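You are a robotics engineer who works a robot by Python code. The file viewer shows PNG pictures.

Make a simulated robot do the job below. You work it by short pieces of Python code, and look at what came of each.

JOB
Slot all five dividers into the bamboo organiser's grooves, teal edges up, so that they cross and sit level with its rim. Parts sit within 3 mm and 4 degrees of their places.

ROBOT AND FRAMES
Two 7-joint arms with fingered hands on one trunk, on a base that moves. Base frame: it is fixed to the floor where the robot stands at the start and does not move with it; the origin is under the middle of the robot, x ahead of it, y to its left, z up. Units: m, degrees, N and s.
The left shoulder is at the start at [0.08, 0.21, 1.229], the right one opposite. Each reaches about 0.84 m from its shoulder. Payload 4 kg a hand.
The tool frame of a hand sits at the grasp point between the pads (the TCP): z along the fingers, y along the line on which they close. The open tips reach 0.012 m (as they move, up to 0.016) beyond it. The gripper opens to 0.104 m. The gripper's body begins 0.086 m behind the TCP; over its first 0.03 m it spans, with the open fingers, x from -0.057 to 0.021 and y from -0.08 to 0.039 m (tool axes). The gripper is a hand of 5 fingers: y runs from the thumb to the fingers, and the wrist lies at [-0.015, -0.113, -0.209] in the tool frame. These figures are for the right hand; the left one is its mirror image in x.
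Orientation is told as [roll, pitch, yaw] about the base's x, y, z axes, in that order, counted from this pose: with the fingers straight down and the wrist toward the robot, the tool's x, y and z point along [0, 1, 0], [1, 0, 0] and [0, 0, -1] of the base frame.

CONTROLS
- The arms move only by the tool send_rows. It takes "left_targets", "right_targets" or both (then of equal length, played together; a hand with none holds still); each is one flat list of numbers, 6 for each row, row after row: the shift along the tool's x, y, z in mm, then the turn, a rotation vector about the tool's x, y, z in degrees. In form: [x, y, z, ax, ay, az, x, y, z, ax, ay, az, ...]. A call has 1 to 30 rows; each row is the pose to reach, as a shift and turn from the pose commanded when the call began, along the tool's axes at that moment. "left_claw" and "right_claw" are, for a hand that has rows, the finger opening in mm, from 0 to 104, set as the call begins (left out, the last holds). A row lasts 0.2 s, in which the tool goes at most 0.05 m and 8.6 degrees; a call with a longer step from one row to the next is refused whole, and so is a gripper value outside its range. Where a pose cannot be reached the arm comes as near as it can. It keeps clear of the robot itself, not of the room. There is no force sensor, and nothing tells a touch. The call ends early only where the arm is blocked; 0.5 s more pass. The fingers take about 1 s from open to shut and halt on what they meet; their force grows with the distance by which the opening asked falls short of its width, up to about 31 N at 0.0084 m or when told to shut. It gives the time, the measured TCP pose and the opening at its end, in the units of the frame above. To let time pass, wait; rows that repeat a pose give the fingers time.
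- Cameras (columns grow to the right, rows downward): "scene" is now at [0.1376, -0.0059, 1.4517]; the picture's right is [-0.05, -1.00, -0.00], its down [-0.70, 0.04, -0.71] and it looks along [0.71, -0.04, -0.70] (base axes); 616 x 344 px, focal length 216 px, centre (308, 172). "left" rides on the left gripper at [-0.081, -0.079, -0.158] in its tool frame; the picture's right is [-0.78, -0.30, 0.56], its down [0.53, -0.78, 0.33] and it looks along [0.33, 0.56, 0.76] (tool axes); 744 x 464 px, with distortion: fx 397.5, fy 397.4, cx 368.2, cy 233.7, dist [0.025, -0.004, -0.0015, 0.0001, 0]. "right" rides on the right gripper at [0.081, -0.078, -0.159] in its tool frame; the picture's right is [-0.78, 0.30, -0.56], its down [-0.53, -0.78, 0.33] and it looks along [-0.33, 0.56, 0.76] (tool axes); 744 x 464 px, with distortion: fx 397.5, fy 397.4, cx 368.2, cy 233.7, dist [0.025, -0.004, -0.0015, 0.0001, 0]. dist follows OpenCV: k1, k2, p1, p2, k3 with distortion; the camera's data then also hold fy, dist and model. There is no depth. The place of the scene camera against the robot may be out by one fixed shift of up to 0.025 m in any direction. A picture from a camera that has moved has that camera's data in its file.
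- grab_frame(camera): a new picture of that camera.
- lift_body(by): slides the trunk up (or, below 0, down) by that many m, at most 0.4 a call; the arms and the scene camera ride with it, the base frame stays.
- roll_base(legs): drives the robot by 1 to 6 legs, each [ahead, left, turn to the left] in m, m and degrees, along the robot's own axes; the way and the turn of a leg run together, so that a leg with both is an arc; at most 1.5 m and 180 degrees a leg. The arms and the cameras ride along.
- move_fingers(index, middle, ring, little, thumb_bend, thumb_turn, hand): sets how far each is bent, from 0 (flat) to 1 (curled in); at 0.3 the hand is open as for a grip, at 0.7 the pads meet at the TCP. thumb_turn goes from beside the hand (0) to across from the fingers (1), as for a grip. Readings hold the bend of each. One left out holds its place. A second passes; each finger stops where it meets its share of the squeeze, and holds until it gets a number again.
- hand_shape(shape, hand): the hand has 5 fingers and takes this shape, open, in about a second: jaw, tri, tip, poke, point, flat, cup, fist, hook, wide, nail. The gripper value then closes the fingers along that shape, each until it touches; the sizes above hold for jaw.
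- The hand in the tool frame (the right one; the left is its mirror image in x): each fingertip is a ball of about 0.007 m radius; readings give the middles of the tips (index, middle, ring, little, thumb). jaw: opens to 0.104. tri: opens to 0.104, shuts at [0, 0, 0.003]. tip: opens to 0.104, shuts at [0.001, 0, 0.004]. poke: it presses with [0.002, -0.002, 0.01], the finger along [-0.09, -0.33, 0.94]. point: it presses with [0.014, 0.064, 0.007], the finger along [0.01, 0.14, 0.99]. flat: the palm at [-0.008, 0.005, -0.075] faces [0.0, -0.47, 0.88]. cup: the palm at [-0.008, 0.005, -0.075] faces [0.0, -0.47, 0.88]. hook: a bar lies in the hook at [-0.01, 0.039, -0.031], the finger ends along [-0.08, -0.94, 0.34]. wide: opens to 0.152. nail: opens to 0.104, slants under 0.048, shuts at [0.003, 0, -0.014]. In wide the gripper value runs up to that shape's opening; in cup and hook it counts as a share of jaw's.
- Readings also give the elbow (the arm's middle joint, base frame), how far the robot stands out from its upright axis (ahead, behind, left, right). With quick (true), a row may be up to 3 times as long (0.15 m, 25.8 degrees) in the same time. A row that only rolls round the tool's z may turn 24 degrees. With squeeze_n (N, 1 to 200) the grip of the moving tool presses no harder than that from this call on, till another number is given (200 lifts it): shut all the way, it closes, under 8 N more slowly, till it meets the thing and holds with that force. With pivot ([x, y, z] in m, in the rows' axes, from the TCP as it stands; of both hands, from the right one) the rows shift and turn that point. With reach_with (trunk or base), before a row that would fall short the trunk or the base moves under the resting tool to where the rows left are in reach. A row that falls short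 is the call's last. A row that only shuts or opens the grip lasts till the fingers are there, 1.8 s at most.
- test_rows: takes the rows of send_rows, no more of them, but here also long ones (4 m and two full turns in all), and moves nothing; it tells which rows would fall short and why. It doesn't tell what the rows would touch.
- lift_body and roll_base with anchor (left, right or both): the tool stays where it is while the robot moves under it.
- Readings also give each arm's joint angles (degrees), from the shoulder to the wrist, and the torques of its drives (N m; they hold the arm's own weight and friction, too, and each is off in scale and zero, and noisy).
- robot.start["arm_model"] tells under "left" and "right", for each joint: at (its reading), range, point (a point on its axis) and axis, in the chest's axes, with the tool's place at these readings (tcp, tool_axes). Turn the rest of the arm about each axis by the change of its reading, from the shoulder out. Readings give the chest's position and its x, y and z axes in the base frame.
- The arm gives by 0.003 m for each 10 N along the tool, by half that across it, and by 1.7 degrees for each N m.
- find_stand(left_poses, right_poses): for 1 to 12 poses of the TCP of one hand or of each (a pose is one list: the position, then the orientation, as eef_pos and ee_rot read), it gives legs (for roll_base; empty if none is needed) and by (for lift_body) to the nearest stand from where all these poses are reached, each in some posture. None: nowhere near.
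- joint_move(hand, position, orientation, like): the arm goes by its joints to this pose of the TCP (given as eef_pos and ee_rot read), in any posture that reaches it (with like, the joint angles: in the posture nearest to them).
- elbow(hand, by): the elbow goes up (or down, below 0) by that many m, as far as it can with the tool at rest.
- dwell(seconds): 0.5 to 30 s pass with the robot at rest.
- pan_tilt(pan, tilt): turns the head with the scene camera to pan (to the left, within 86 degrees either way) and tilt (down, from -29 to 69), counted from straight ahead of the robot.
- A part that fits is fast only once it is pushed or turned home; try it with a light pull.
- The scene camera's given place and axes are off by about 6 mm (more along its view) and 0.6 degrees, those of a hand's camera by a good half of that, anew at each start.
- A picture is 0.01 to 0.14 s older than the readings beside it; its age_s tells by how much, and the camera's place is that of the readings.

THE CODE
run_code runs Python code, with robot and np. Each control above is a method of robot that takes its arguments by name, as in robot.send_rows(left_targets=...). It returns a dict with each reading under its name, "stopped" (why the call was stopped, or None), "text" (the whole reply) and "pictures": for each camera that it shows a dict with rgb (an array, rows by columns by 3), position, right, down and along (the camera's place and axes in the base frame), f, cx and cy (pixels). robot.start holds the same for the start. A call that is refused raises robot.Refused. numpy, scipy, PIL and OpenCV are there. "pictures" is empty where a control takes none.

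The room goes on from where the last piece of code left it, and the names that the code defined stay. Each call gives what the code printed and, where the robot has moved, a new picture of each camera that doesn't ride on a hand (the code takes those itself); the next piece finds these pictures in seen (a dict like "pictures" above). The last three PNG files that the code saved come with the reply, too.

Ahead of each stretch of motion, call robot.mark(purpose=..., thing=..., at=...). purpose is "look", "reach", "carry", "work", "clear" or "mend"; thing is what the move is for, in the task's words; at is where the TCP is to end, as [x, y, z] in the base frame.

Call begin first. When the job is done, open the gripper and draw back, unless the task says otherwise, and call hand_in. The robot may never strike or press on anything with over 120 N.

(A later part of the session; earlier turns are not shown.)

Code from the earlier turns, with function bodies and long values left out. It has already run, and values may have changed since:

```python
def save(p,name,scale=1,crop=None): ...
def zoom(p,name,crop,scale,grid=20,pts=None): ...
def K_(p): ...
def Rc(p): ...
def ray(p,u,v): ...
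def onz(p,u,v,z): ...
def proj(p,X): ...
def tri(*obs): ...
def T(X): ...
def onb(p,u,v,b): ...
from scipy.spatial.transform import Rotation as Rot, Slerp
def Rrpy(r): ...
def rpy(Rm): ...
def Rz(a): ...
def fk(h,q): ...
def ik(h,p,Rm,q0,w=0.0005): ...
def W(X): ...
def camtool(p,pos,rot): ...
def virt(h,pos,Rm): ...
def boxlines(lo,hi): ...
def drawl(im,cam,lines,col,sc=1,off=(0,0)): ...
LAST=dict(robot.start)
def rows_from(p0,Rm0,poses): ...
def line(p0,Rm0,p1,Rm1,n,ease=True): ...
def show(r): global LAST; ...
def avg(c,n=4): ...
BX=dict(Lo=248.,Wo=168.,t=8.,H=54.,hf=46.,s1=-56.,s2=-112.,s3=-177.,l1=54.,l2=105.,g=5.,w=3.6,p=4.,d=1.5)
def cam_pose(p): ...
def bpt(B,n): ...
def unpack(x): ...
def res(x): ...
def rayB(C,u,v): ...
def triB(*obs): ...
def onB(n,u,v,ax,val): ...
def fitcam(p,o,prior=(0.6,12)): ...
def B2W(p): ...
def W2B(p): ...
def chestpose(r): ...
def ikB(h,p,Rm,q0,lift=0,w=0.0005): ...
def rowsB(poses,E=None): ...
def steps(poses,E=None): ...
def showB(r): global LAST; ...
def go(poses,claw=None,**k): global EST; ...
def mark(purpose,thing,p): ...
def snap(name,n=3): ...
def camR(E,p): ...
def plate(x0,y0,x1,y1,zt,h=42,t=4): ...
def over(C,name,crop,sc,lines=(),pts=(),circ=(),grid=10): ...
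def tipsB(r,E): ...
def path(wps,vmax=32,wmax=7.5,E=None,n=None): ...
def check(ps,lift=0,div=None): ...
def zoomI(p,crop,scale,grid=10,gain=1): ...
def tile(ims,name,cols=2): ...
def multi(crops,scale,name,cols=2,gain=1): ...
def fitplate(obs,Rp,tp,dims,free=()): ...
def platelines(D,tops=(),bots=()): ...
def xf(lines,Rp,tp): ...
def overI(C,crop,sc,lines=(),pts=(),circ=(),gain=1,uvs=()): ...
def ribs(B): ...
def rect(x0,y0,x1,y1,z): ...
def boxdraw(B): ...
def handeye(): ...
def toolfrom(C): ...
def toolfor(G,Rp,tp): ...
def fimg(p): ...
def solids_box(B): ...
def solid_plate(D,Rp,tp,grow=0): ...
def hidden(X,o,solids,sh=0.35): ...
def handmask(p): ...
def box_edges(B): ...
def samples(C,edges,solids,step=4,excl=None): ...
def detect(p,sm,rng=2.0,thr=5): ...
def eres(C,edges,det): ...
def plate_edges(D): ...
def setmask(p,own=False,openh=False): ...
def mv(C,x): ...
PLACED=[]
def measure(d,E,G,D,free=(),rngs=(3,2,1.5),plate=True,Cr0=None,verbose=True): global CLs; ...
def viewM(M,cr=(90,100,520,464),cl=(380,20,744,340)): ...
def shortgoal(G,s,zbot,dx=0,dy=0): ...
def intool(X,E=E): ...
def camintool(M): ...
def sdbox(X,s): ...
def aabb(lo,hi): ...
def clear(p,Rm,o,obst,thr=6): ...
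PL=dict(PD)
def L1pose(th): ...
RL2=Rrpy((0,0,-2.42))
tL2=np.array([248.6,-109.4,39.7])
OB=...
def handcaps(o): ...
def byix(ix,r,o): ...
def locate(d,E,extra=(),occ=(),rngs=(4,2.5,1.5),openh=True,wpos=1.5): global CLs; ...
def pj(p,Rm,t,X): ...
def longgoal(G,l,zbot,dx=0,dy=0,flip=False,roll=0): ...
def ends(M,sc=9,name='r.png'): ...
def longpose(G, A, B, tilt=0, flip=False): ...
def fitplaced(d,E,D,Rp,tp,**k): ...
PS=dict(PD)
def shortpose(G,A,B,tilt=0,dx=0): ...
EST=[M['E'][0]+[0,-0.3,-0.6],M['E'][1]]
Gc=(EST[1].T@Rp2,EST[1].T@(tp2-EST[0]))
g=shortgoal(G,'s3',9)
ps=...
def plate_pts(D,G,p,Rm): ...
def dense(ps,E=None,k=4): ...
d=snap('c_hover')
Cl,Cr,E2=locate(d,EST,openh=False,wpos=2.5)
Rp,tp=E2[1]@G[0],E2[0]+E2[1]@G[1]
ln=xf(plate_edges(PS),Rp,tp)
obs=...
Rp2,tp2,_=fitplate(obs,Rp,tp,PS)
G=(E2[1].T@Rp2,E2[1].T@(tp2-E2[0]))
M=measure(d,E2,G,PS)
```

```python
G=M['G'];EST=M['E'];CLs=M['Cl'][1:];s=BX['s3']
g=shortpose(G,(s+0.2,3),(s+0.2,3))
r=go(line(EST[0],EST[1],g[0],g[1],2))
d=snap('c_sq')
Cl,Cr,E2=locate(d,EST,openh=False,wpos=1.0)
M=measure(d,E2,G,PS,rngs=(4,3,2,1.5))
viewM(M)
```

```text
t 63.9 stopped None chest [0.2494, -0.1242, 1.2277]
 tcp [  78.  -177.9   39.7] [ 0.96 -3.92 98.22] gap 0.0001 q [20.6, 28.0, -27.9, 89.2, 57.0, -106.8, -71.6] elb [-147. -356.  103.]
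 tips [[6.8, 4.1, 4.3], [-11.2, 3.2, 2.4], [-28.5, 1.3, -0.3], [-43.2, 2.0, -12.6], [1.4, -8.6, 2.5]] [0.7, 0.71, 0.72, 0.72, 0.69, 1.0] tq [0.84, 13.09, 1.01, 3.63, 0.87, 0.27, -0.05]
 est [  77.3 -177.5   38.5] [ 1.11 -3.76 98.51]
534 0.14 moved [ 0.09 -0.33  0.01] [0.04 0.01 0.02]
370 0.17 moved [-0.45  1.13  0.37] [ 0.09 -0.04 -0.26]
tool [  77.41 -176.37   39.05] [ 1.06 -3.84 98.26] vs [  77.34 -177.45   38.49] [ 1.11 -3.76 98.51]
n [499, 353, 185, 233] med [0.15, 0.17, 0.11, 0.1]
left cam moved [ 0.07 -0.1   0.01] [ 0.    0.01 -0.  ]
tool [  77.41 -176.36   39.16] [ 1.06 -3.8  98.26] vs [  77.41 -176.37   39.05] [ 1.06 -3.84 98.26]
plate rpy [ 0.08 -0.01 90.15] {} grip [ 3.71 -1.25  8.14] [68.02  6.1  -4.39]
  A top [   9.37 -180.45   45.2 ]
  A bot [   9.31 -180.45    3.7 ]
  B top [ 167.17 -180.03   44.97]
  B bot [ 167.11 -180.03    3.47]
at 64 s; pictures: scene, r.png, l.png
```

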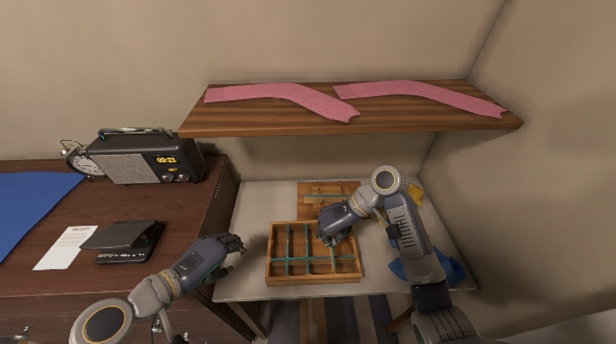

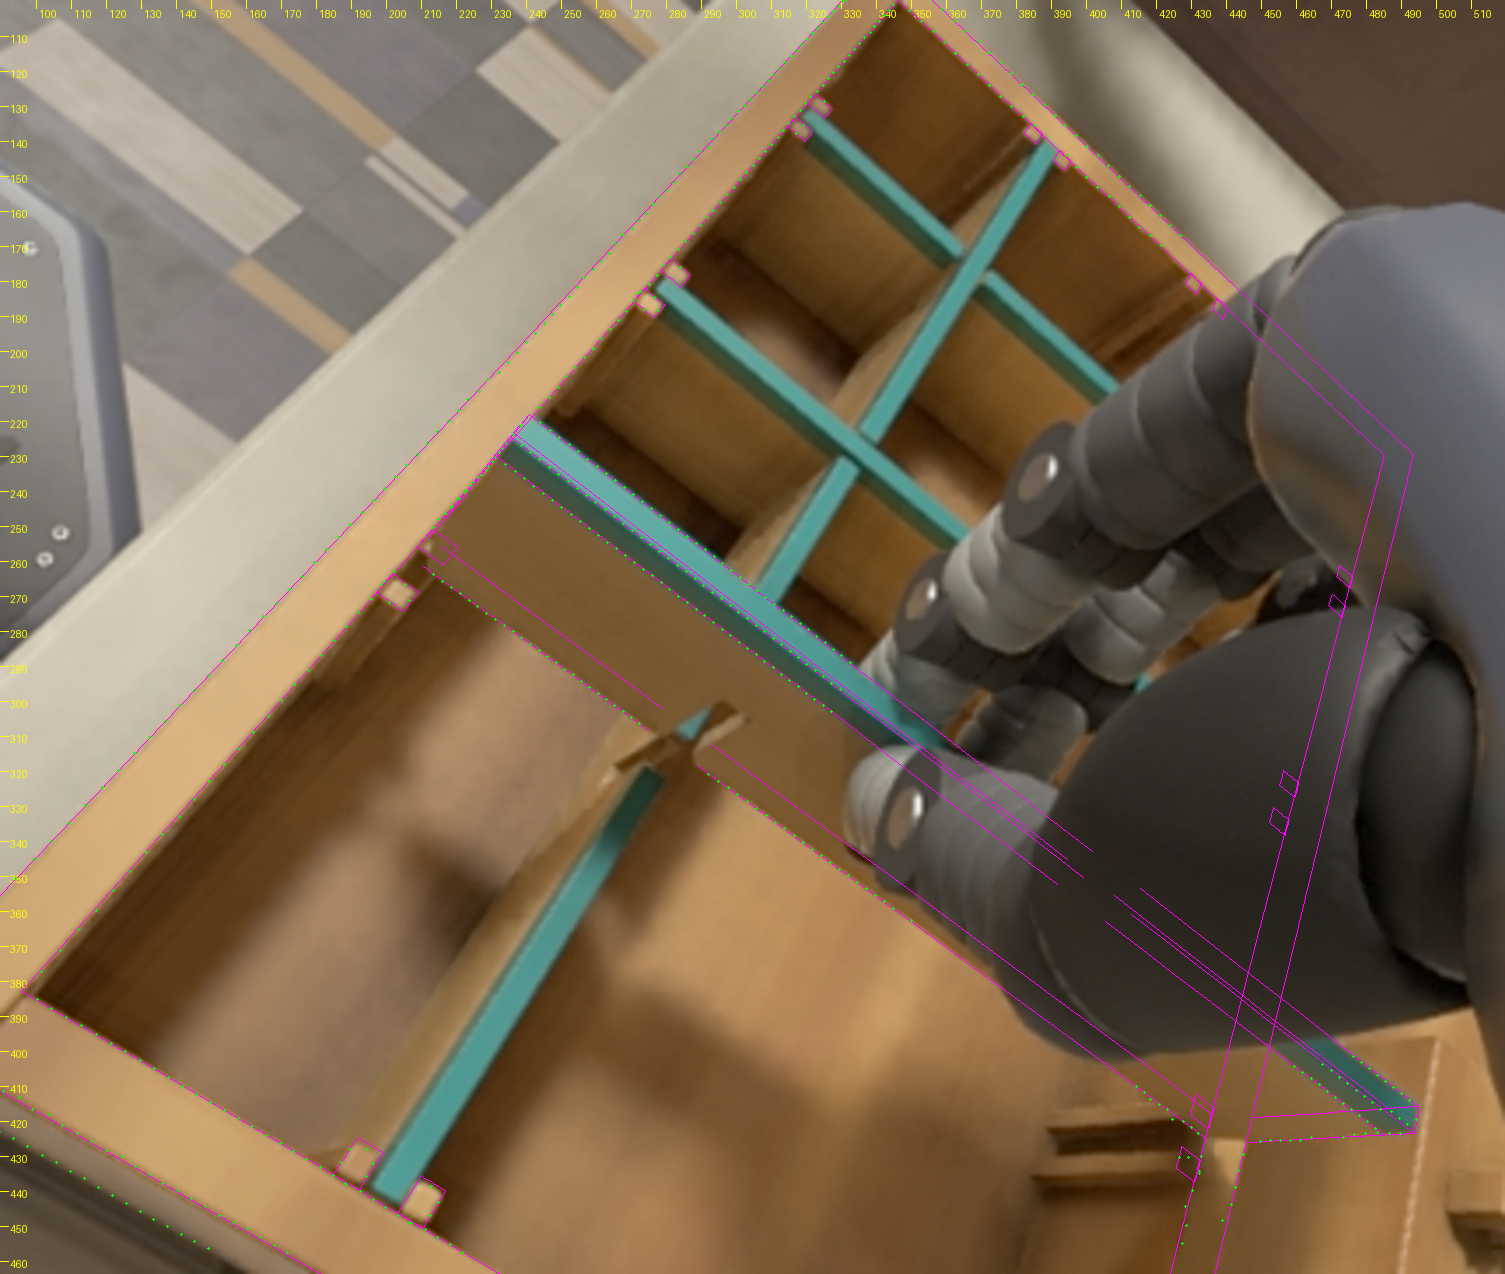

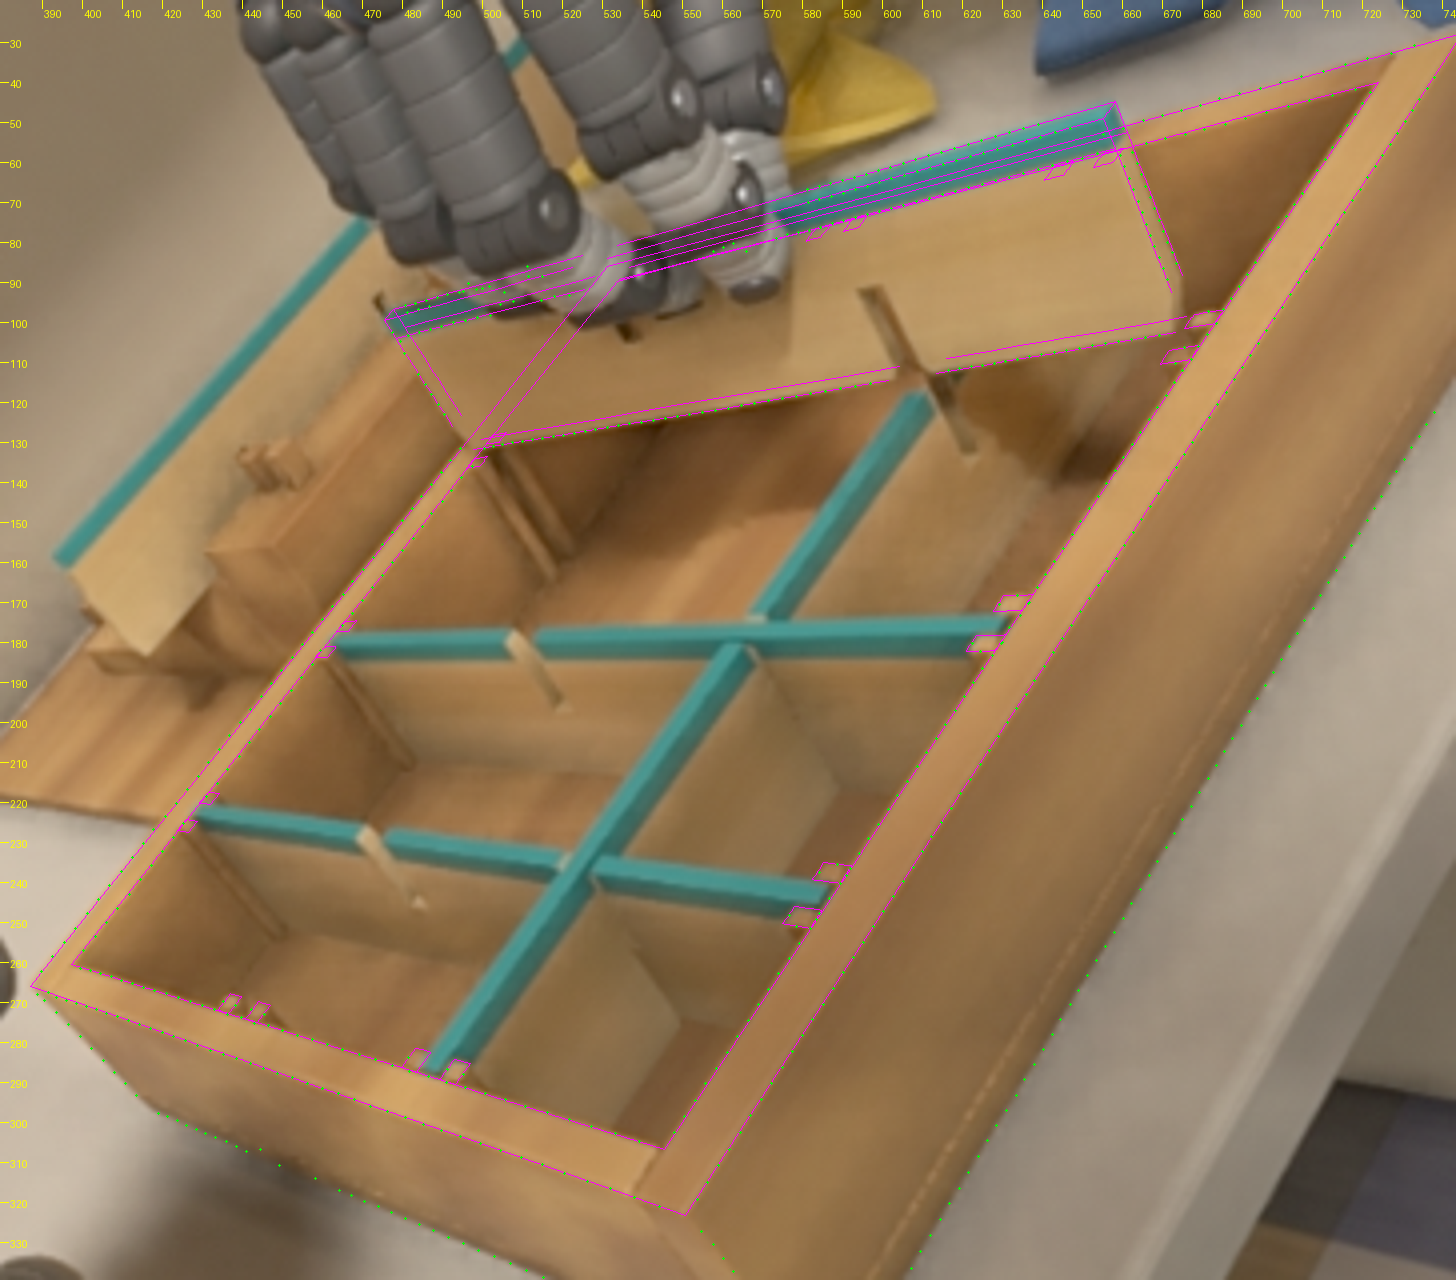

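```python
G=M['G'];EST=M['E'];CLs=M['Cl'][1:]
print(PLACED[1][2],rpy(PLACED[1][1]))
r=go([shortpose(G,(s+0.1,z),(s+0.1,z)) for z in (2.2,0.6,-2.5,-6)])
d=snap('c_in')
Cl,Cr,E2=locate(d,EST,openh=False,wpos=1.0)
M=measure(d,E2,G,PS,rngs=(4,3,2,1.5))
viewM(M);ends(M,name='e.png')
```

```text
[54.4517 -9.4     0.2   ] [0. 0. 0.]
t 65.1 stopped None chest [0.2494, -0.1241, 1.2277]
 tcp [  76.8 -179.8   28. ] [ 0.96 -3.92 98.12] gap 0.0001 q [21.1, 26.7, -28.1, 88.6, 56.1, -105.8, -73.3] elb [-154. -354.   98.]
 tips [[6.8, 4.1, 4.3], [-10.2, 3.2, 3.2], [-28.5, 1.3, -0.3], [-43.2, 2.0, -12.6], [0.9, -9.3, 2.9]] [0.7, 0.71, 0.72, 0.72, 0.69, 1.0] tq [0.34, 12.58, 0.94, 3.61, 0.94, 0.17, -0.01]
 est [  77.3 -177.5   29.6] [ 0.98 -3.79 98.11]
532 0.15 moved [-0.01  0.06 -0.11] [-0.   -0.01  0.01]
379 0.18 moved [-0.83 -0.43 -1.41] [0.02 0.06 0.08]
tool [  76.21 -177.82   28.12] [ 1.03 -3.82 98.18] vs [  77.32 -177.54   29.55] [ 0.98 -3.79 98.11]
n [521, 366, 182, 227] med [0.14, 0.18, 0.12, 0.07]
left cam moved [ 0.01 -0.01  0.01] [0.01 0.01 0.02]
tool [  76.17 -177.83   28.26] [ 0.99 -3.78 98.18] vs [  76.21 -177.82   28.12] [ 1.03 -3.82 98.18]
plate rpy [ 0.01 -0.19 90.48] {} grip [ 3.51 -1.24  7.73] [67.82  5.39 -4.49]
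  A top [   8.42 -182.52   34.27]
  A bot [   8.41 -182.38   -7.23]
  B top [ 166.21 -181.2    34.24]
  B bot [ 166.21 -181.06   -7.26]
at 65 s; pictures: scene, r.png, l.png, e.png
```

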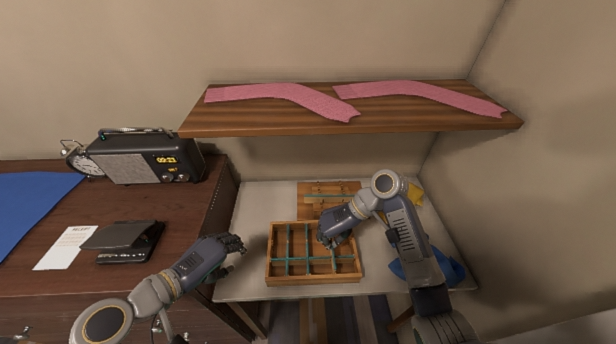

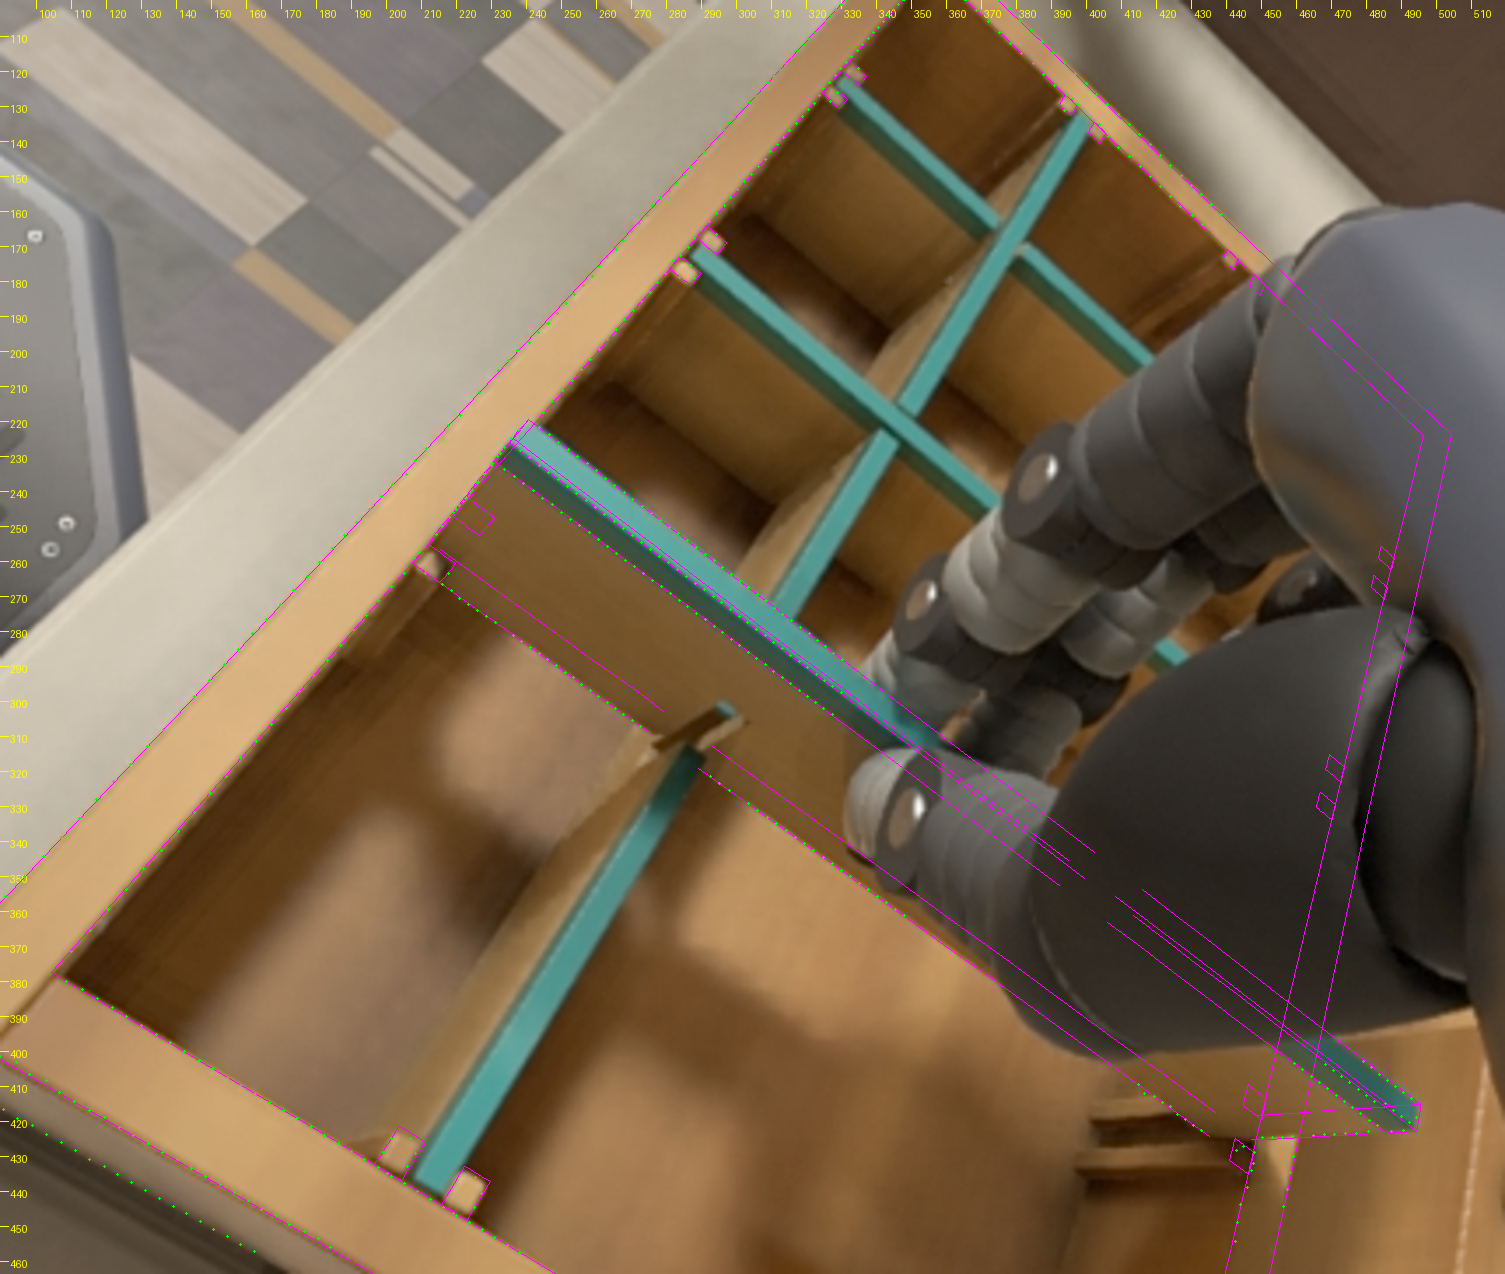

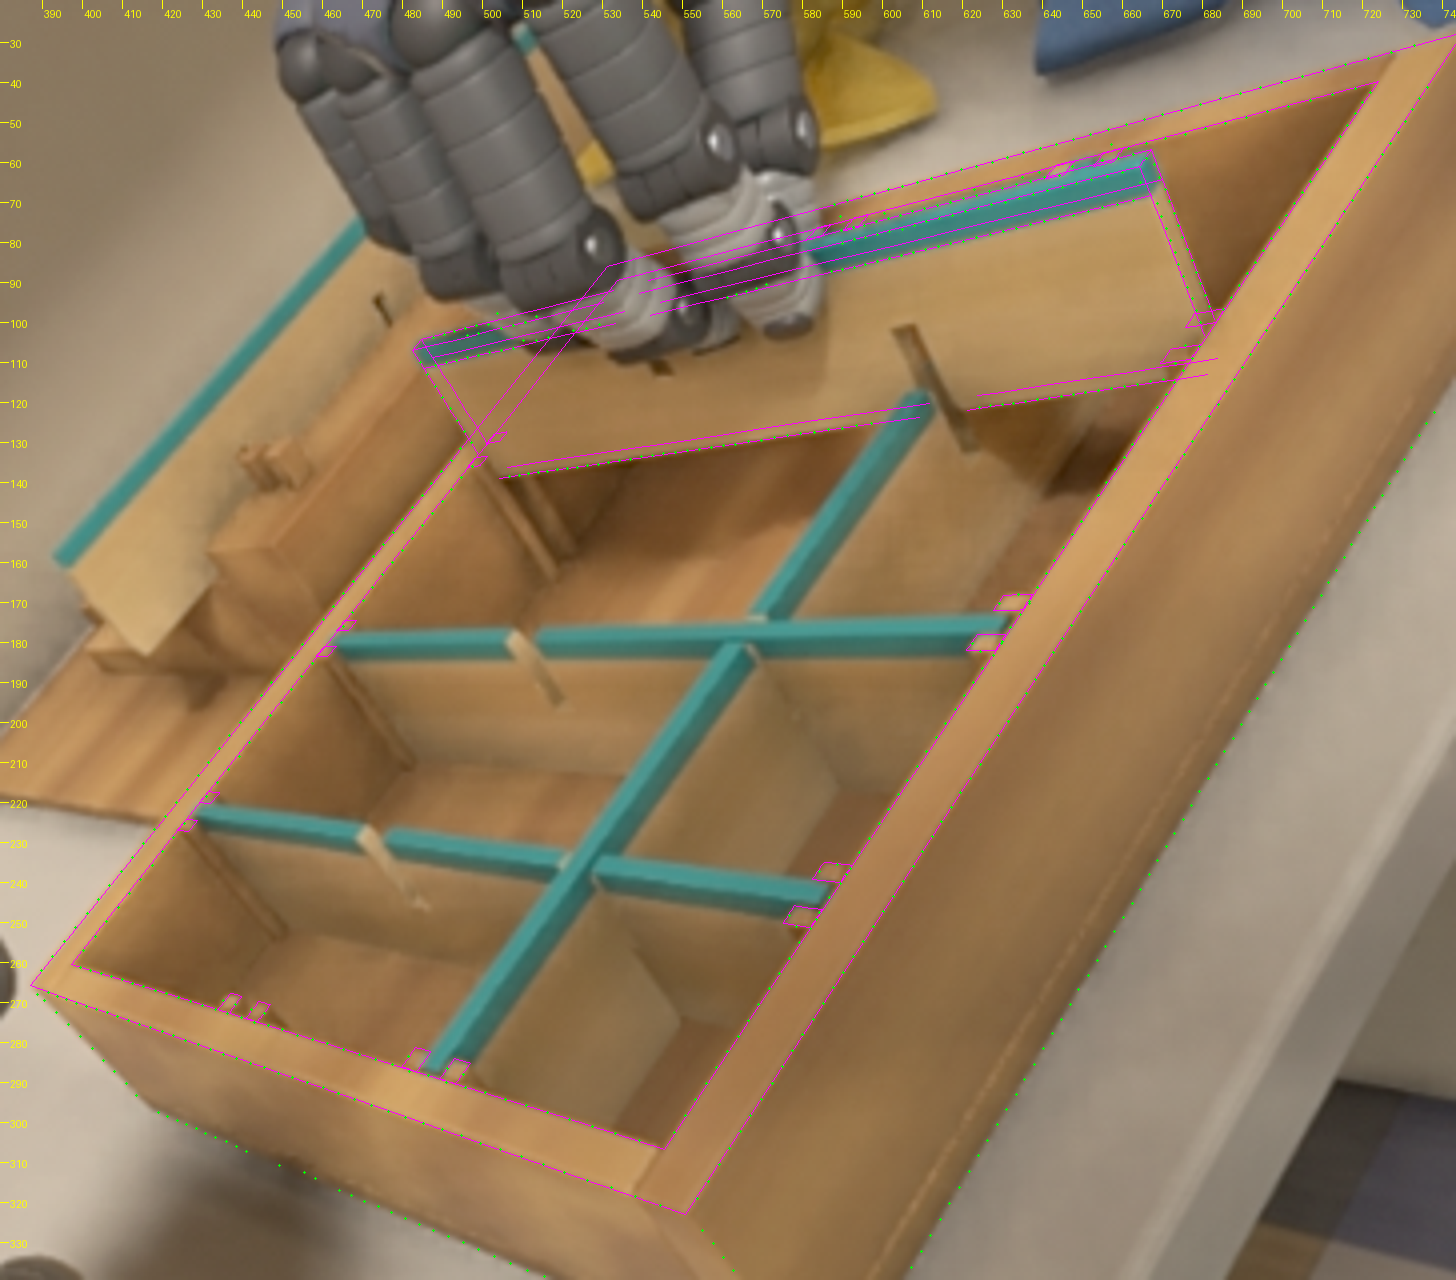

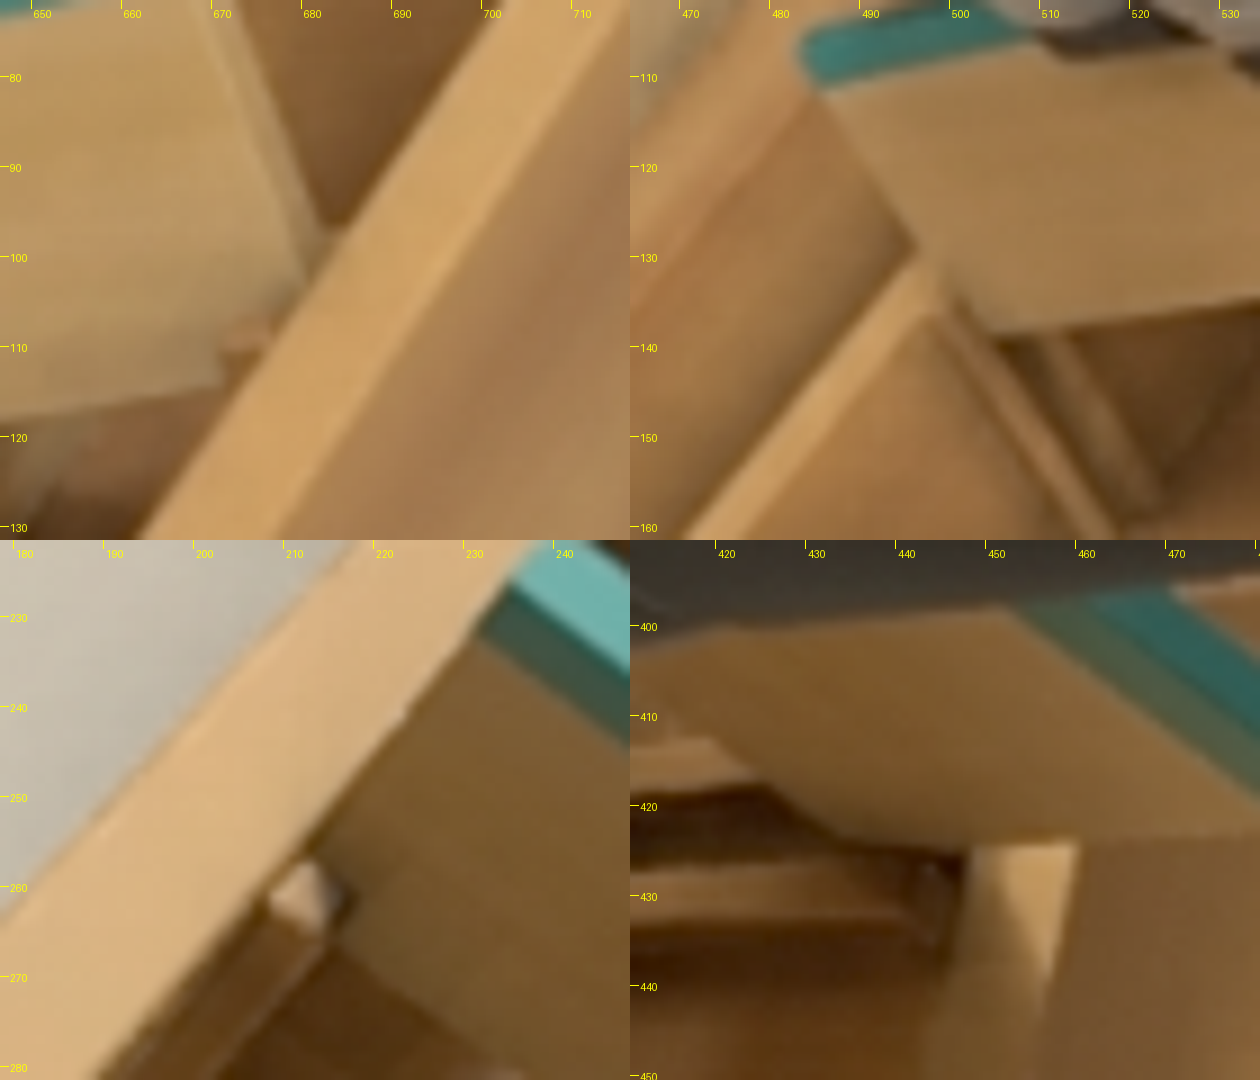

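```python
G=M['G'];EST=M['E'];CLs=M['Cl'][1:]
r=go([shortpose(G,(s-0.1,z),(s+0.1,z),dx=-0.1) for z in (-10,-16,-23,-31,-38,-42.4)])
d=snap('c_seat')
Cl,Cr,E2=locate(d,EST,openh=False,wpos=1.0)
M=measure(d,E2,G,PS,rngs=(4,3,2,1.5))
viewM(M)
```

```text
t 66.8 stopped None chest [0.249, -0.1242, 1.2278]
 tcp [  78.1 -180.    -7.5] [ 1.16 -3.42 97.42] gap 0.0001 q [21.5, 24.2, -28.9, 84.9, 53.4, -101.9, -77.6] elb [-163. -351.   94.]
 tips [[6.8, 4.1, 4.3], [-10.2, 3.2, 3.2], [-27.0, 1.1, -0.1], [-43.2, 2.0, -12.6], [0.4, -9.3, 3.0]] [0.71, 0.71, 0.72, 0.72, 0.69, 1.0] tq [-0.29, 13.0, 1.1, 3.3, 0.66, 0.31, -0.07]
 est [  76.9 -177.5   -6.9] [ 1.   -3.59 97.77]
540 0.16 moved [-0.13  0.17 -0.03] [-0.03 -0.02 -0.02]
450 0.17 moved [0.17 0.43 1.51] [-0.28 -0.02 -0.15]
tool [  77.41 -177.97   -5.83] [ 1.02 -3.3  97.63] vs [  76.95 -177.47   -6.91] [ 1.   -3.59 97.77]
n [537, 443, 106, 172] med [0.15, 0.16, 0.14, 0.05]
left cam moved [-0.12  0.14  0.01] [-0.02 -0.01 -0.02]
tool [  77.41 -177.98   -5.81] [ 1.04 -3.3  97.63] vs [  77.41 -177.97   -5.83] [ 1.02 -3.3  97.63]
plate rpy [-0.01 -0.05 90.  ] {} grip [ 3.17 -1.27  7.65] [67.75  5.13 -4.63]
  A top [   9.71 -182.21    0.33]
  A bot [   9.72 -182.17  -41.17]
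  B top [ 167.51 -182.22    0.37]
  B bot [ 167.52 -182.18  -41.13]
at 67 s; pictures: scene, r.png, l.png
```

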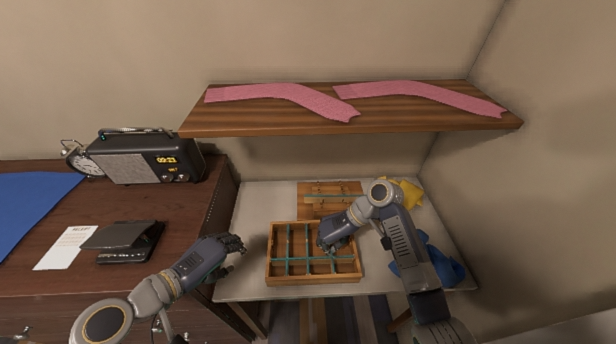

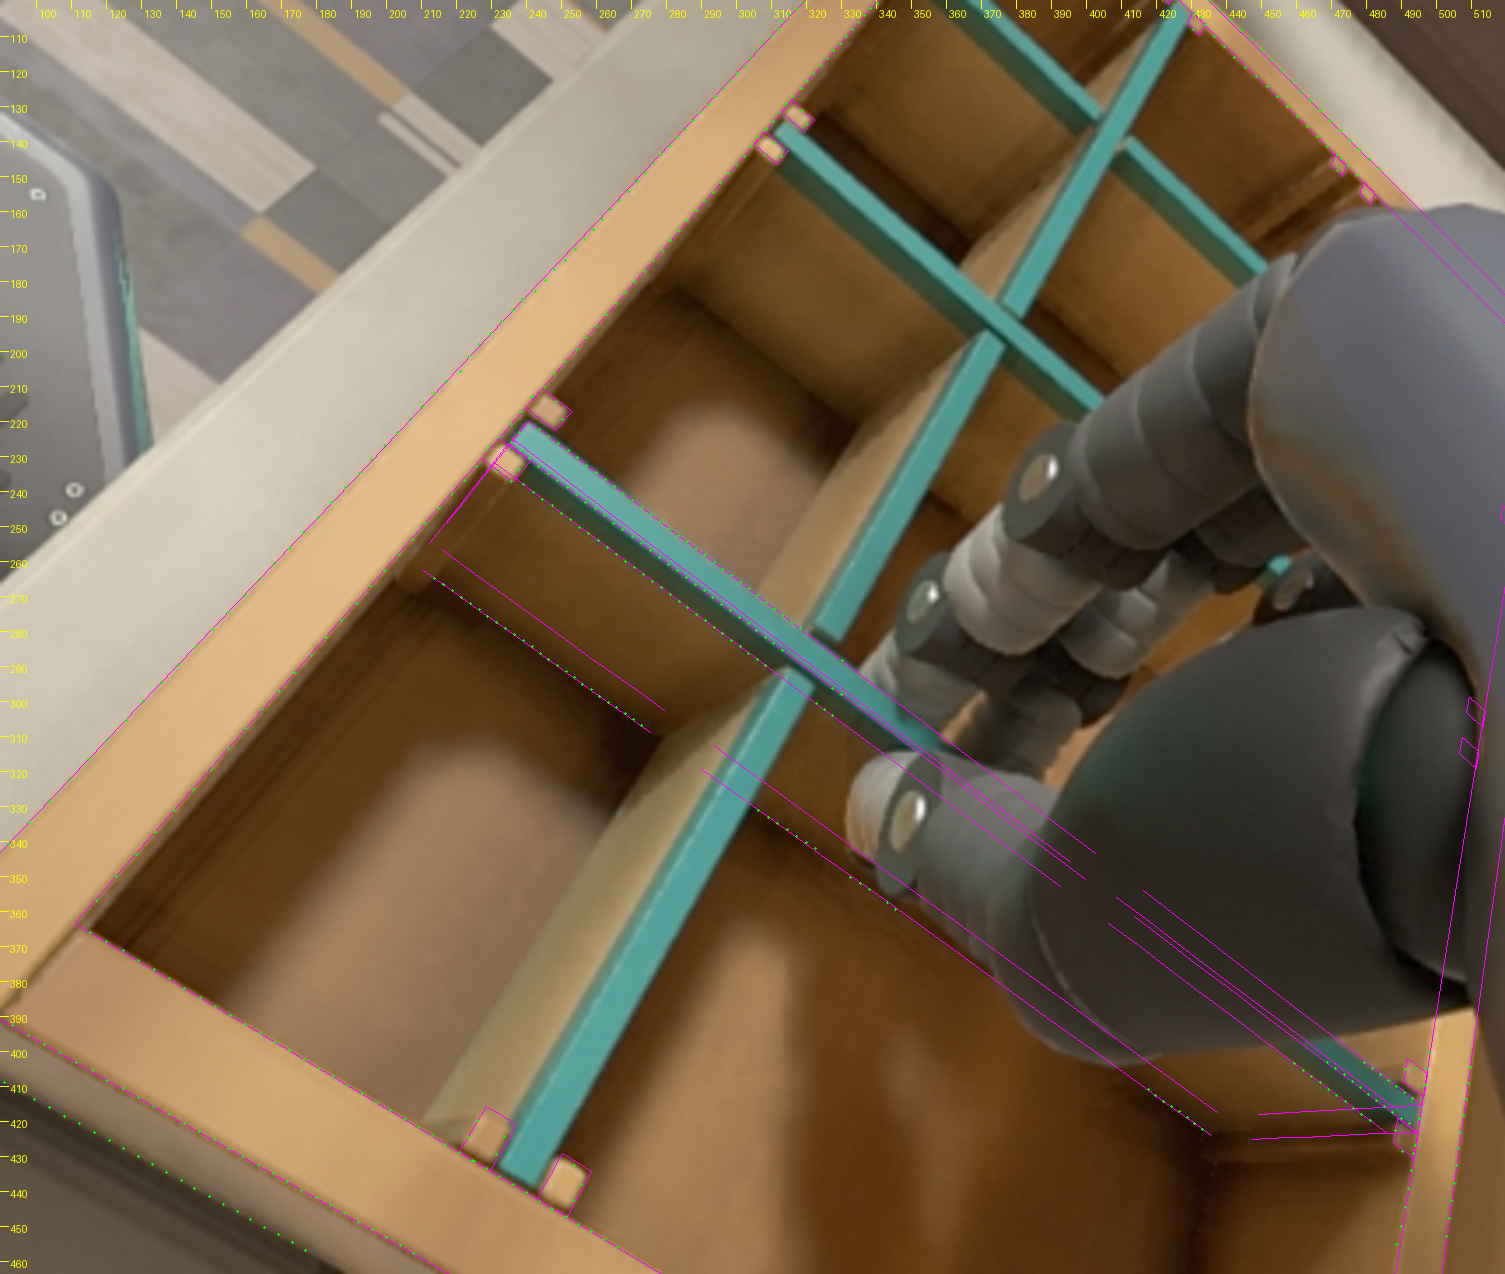

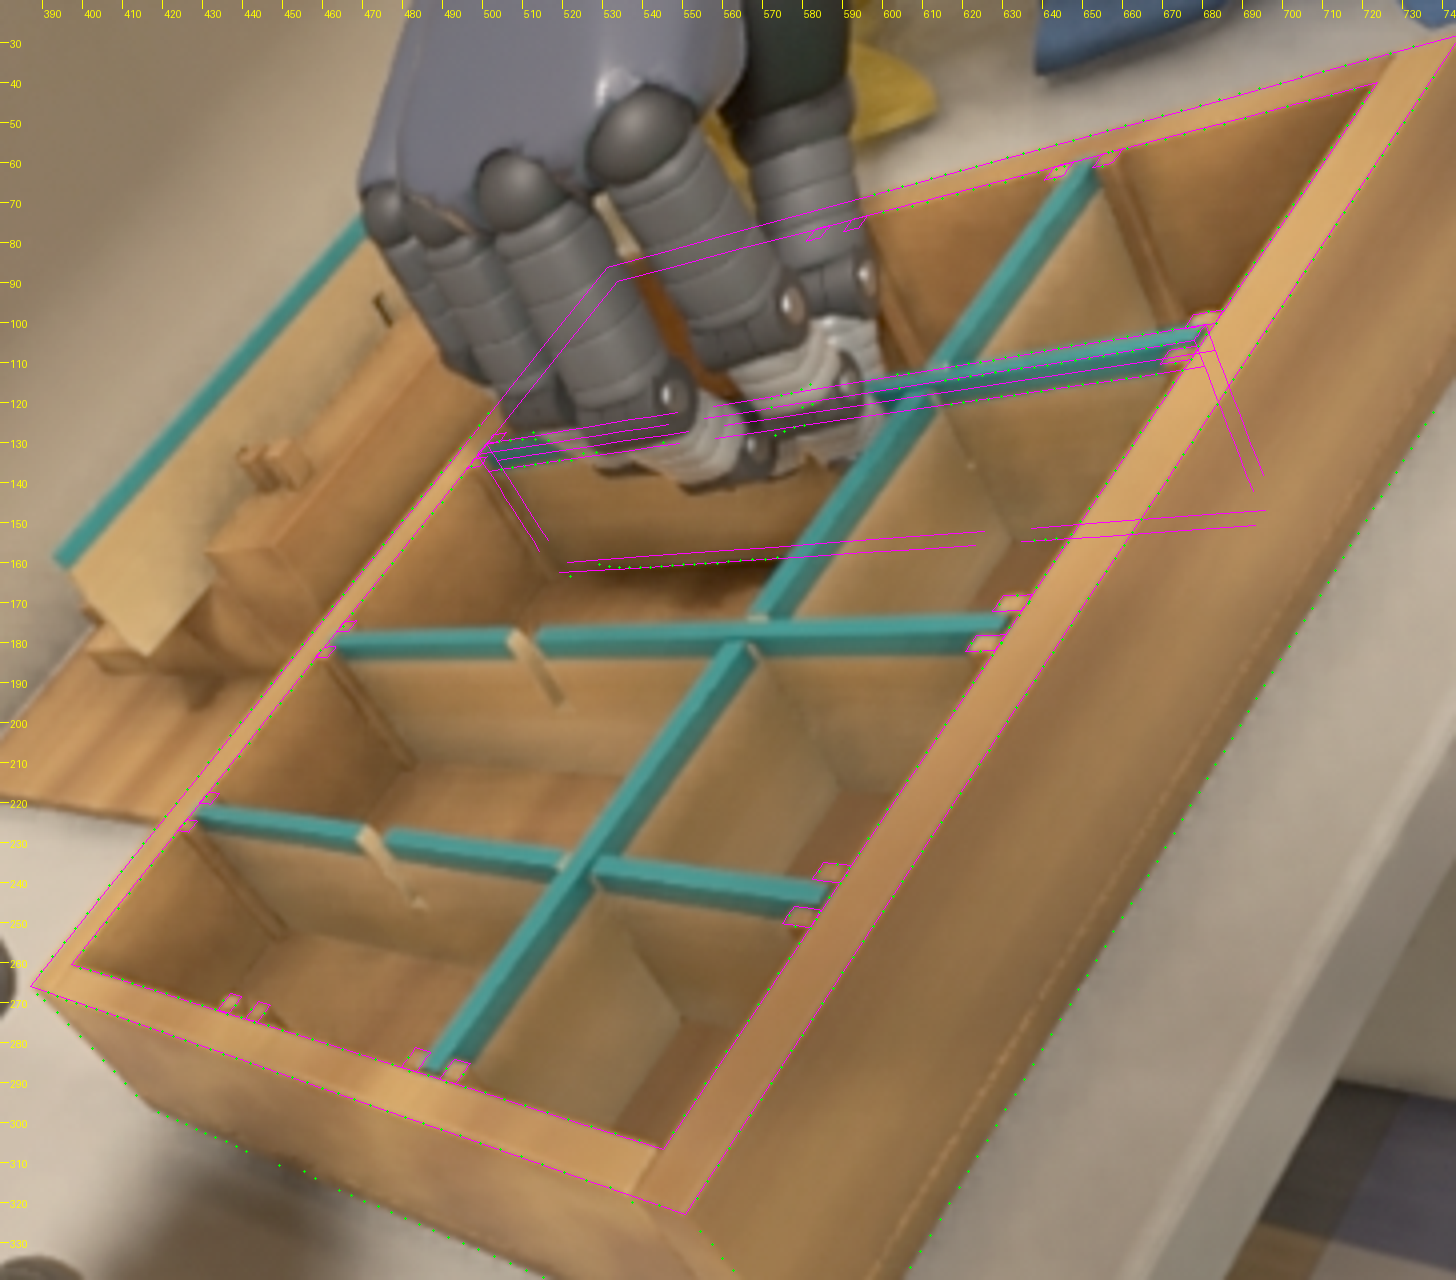

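```python
G=M['G'];EST=M['E'];CLs=M['Cl'][1:];MC=M
PLACED.append((dict(PS),M['Rp'],M['tp']))
P2=dict(PL);P2['tops']=();P2['bots']=(64.6,131.5,189)
am=robot.start['arm_model']['right']
print([ (j['range']) for j in am['joints']] if 'joints' in am else am.keys())
c,A=chestpose(LAST);print('chest',W2B(c))
q=np.array(LAST['right_joint angles']);print(np.array([W2B(A@x+c) for x in fk('right',q)[2]]).round())
G2g=(Rot.from_rotvec([5,-1,9],degrees=True).as_matrix(),np.array([83,83*np.sin(np.radians(9))-3.5,-5.0]))
for zb in (9,-41.5):
    g=longgoal(G2g,'l2',zb,flip=True);print(g[0].round(1),rpy(g[1]).round(1))
    for lift in (0,0.04,0.08,0.12):
        q,e,pts=ikB('right',g[0],g[1],[2,66,-69,48,85,-110,-132],lift);print(lift,q.round(),round(e,4),pts[3].round(),pts[5].round())
```

```text
dict_keys(['at', 'range', 'point', 'axis', 'slides', 'tcp', 'tool_axes'])
chest [-344.9161  -95.3052  374.4694]
[[-266. -304.  445.]
 [-266. -304.  375.]
 [-231. -317.  292.]
 [-169. -351.   94.]
 [ -84. -333.  139.]
 [ 109. -302.  196.]
 [ 103. -257.  142.]]
[ 101.9 -163.1   43.8] [   0.6   -5.1 -171. ]
0 [   3.   74.  -89.   44.  101. -115. -144.] 0.0 [  22. -337.  293.] [ 229. -126.  242.]
0.04 [   1.   67.  -80.   38.   89. -115. -148.] 0.0 [  10. -324.  296.] [ 229. -126.  242.]
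0.08 [  -3.   63.  -75.   31.   81. -113. -153.] 0.0 [   0. -307.  314.] [ 229. -126.  242.]
0.12 [  -8.   61.  -75.   20.   80. -108. -159.] 0.0001 [  -5. -283.  346.] [ 229. -126.  242.]
[ 101.9 -163.1   -6.7] [   0.6   -5.1 -171. ]
0 [  -0.   66.  -77.   37.   86. -115. -149.] 0.0 [   6. -319.  247.] [ 229. -126.  192.]
0.04 [  -4.   63.  -75.   29.   81. -111. -154.] 0.0 [  -1. -302.  272.] [ 229. -126.  192.]
0.08 [ -10.   61.  -75.   17.   80. -107. -161.] 0.0001 [  -7. -274.  305.] [ 229. -126.  192.]
0.12 [ -18.   60.  -74.    2.   80. -100. -169.] 0.03 [ -17. -240.  339.] [ 223. -128.  196.]
at 67 s; pictures: none, as the robot has not moved
```

```python
print(am['range'],am['slides'])
seq=[((77,-178,30),(1,-3,97)),((150,-185,55),(0,-5,50)),((240,-192,60),(0,-6,7)),((246,-192,34),(0,-6,7)),((246,-192,72),(0,-8,7)),((170,-180,72),(0,-6,35)),((115,-168,70),(0,-5,90)),((105,-164,62),(0,-5,130)),((103,-163,52),(0,-5,160)),((102,-163,44),(0.6,-5,189)),((102,-163,20),(0.6,-5,189)),((102,-163,-7),(0.6,-5,189))]
ps=[(np.array(p,float),Rrpy(r_)) for p,r_ in seq]
t=robot.test_rows(right_targets=rowsB(ps));print(t['text'])
print({k:v for k,v in t.items() if k not in('text','pictures')}.keys())
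```

```text
[[-107.0, 107.0], [-66.0, 124.0], [-147.0, 147.0], [2.0, 147.0], [-164.0, 164.0], [-115.0, 115.0], [-172.0, 172.0]] [False, False, False, False, False, False, False]
every row is in reach
right fingertips at the last pose, as now bent (base frame): [[0.687, -0.017, 0.842], [0.68, -0.003, 0.843], [0.673, 0.013, 0.846], [0.664, 0.026, 0.858], [0.695, -0.005, 0.842]]
dict_keys(['stopped', 'every row is in reach', 'right fingertips at the last pose, as now bent (base frame)'])
at 67 s; pictures: scene
```

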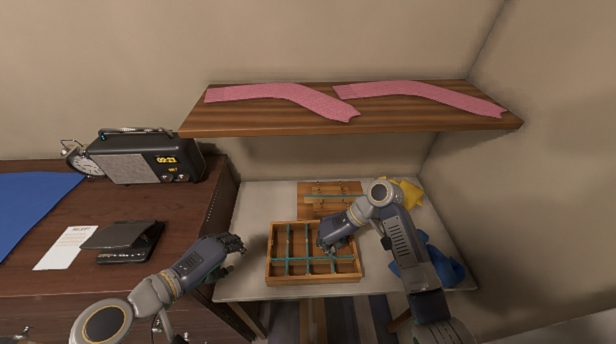

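```python
E0=[EST[0].copy(),EST[1].copy()]
r0=rpy(E0[1])
mark('clear','third short divider',E0[0]+[0,0,26])
go([(E0[0]+[0,0,0.8],E0[1])],claw=14)
ps=path([(E0[0]+[0,0,14],r0,14),(E0[0]+[2,0,32],r0+[0,0,-2],18),((135,-183,58),(0.5,-5,62)),((205,-190,64),(0,-7,24)),((245,-192.6,60),(0,-7,5),20)],wmax=8)
check(ps)
for p,Rm in ps: print(p.round(),clear(p,Rm,14,{k:v for k,v in OB.items() if k in('block','L2')},thr=14))
```

```text
t 67.9 stopped None chest [0.2493, -0.1241, 1.2277]
 tcp [  79.4 -180.3   -5.1] [ 1.16 -3.42 97.52] gap 0.013 q [21.5, 24.4, -28.8, 84.8, 53.5, -102.0, -77.6] elb [-165. -351.   94.]
 tips [[6.3, 14.3, 4.5], [-9.3, 13.2, 3.2], [-27.0, 14.2, -0.5], [-43.0, 15.4, -12.7], [-0.7, -15.4, 3.1]] [0.64, 0.66, 0.65, 0.65, 0.65, 1.0] tq [0.2, 12.74, 0.92, 3.58, 0.98, 0.19, -0.02]
 est [  77.4 -178.    -5. ] [ 1.04 -3.3  97.63]
[  77. -178.    6.] [ 1. -3. 98.] q [  21.   26.  -29.   86.   54. -103.  -76.] 0.0 wr [ 113. -300.  208.] shelf gap 93 
[  79. -178.   22.] [ 1. -3. 96.] q [  21.   27.  -28.   88.   55. -104.  -73.] 0.0 wr [ 111. -300.  224.] shelf gap 80 
[  82. -178.   32.] [ 1. -3. 93.] q [  20.   27.  -27.   89.   55. -104.  -69.] 0.0 wr [ 108. -302.  234.] shelf gap 72 
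[  91. -179.   41.] [ 1. -4. 88.] q [  20.   27.  -26.   91.   54. -102.  -65.] 0.0 wr [ 105. -306.  242.] shelf gap 67 
[ 103. -180.   48.] [ 1. -4. 81.] q [ 20.  27. -25.  92.  52. -99. -59.] 0.0 wr [ 100. -309.  248.] shelf gap 65 
[ 117. -181.   53.] [ 1. -4. 73.] q [ 20.  26. -24.  94.  49. -96. -53.] 0.0 wr [  95. -310.  253.] shelf gap 64 
[ 130. -183.   57.] [ 1. -5. 65.] q [ 19.  25. -23.  95.  45. -92. -47.] 0.0 wr [  90. -308.  256.] shelf gap 65 
[ 142. -184.   59.] [ 0. -5. 58.] q [ 19.  25. -23.  96.  42. -89. -42.] 0.0 wr [  86. -305.  257.] shelf gap 67 
[ 154. -185.   61.] [ 0. -6. 51.] q [ 18.  24. -23.  97.  38. -86. -36.] 0.0 wr [  83. -299.  258.] shelf gap 69 
[ 165. -186.   62.] [ 0. -6. 45.] q [ 16.  24. -22.  98.  34. -83. -30.] 0.0 wr [  81. -293.  258.] shelf gap 70 
[ 178. -187.   63.] [ 0. -7. 38.] q [ 15.  24. -22.  98.  29. -80. -23.] 0.0 wr [  80. -284.  258.] shelf gap 71 
[ 190. -189.   64.] [ 0. -7. 32.] q [ 13.  24. -22.  97.  23. -77. -16.] 0.0 wr [  81. -274.  258.] shelf gap 70 
[ 203. -190.   64.] [ 0. -7. 25.] q [ 11.  25. -22.  96.  18. -76.  -9.] 0.0 wr [  84. -262.  258.] shelf gap 68 
[ 217. -191.   64.] [ 0. -7. 18.] q [  9.  26. -22.  94.  12. -74.  -1.] 0.0 wr [  90. -248.  257.] shelf gap 64 
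[ 231. -192.   62.] [ 0. -7. 12.] q [  6.  28. -22.  92.   6. -74.   7.] 0.0 wr [  98. -234.  256.] shelf gap 60 
[ 245. -193.   60.] [-0. -7.  5.] q [  4.  30. -22.  88.   0. -73.  15.] 0.0 wr [ 109. -220.  254.] shelf gap 55 
[  77. -178.    6.] {}
[  79. -178.   22.] {}
[  82. -178.   32.] {}
[  91. -179.   41.] {}
[ 103. -180.   48.] {}
[ 117. -181.   53.] {}
[ 130. -183.   57.] {}
[ 142. -184.   59.] {}
[ 154. -185.   61.] {}
[ 165. -186.   62.] {}
[ 178. -187.   63.] {}
[ 190. -189.   64.] {}
[ 203. -190.   64.] {}
[ 217. -191.   64.] {}
[ 231. -192.   62.] {}
[ 245. -193.   60.] {'L2': (12.7, 'th1')}
at 68 s; pictures: scene
```

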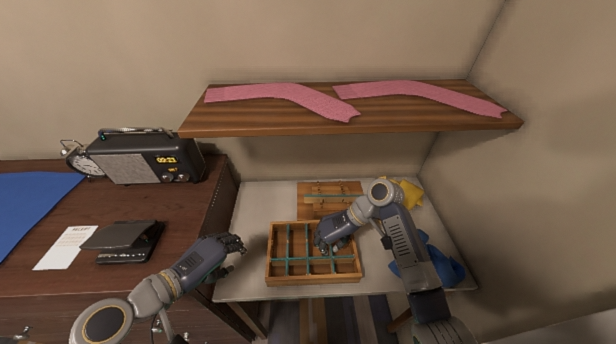

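```python
mark('reach','second long divider',(246,-192.6,34))
r=go(ps)
d=snap('e_hover')
Cl,Cr,E2=locate(d,EST,openh=True,wpos=2.5)
ln=xf(plate_edges(P2),RL2,tL2)
overI(Cr,(0,60,744,464),2.5,ln+boxdraw(BX),gain=0.8,circ=tipsB(E2) if False else ()).save('r.png')
overI(Cl,(330,0,744,340),4,ln+boxdraw(BX),gain=0.7).save('l.png')
```

```text
t 71.6 stopped None chest [0.2496, -0.1237, 1.2274]
 tcp [ 246.3 -194.6   58.9] [-0.09 -7.14  4.83] gap 0.0136 q [5.0, 29.4, -23.3, 89.3, 0.2, -73.4, 15.8] elb [-133. -321.  106.]
 tips [[6.3, 14.3, 4.5], [-10.9, 15.1, 4.2], [-26.8, 14.9, 0.2], [-43.0, 15.4, -12.7], [-0.7, -15.4, 3.1]] [0.64, 0.64, 0.64, 0.65, 0.65, 1.0] tq [0.49, 15.14, 0.62, 3.95, -0.48, 1.1, -0.06]
 est [ 245.  -192.6   60. ] [-0. -7.  5.]
591 0.16 moved [ 0.44  0.38 -0.19] [-0.03  0.02 -0.01]
96 0.11 moved [0.85 0.55 0.4 ] [ 0.03 -0.04 -0.08]
tool [ 245.85 -192.1    60.42] [ 0.03 -7.04  4.92] vs [ 245.  -192.6   60. ] [-0. -7.  5.]
at 72 s; pictures: scene, r.png, l.png
```

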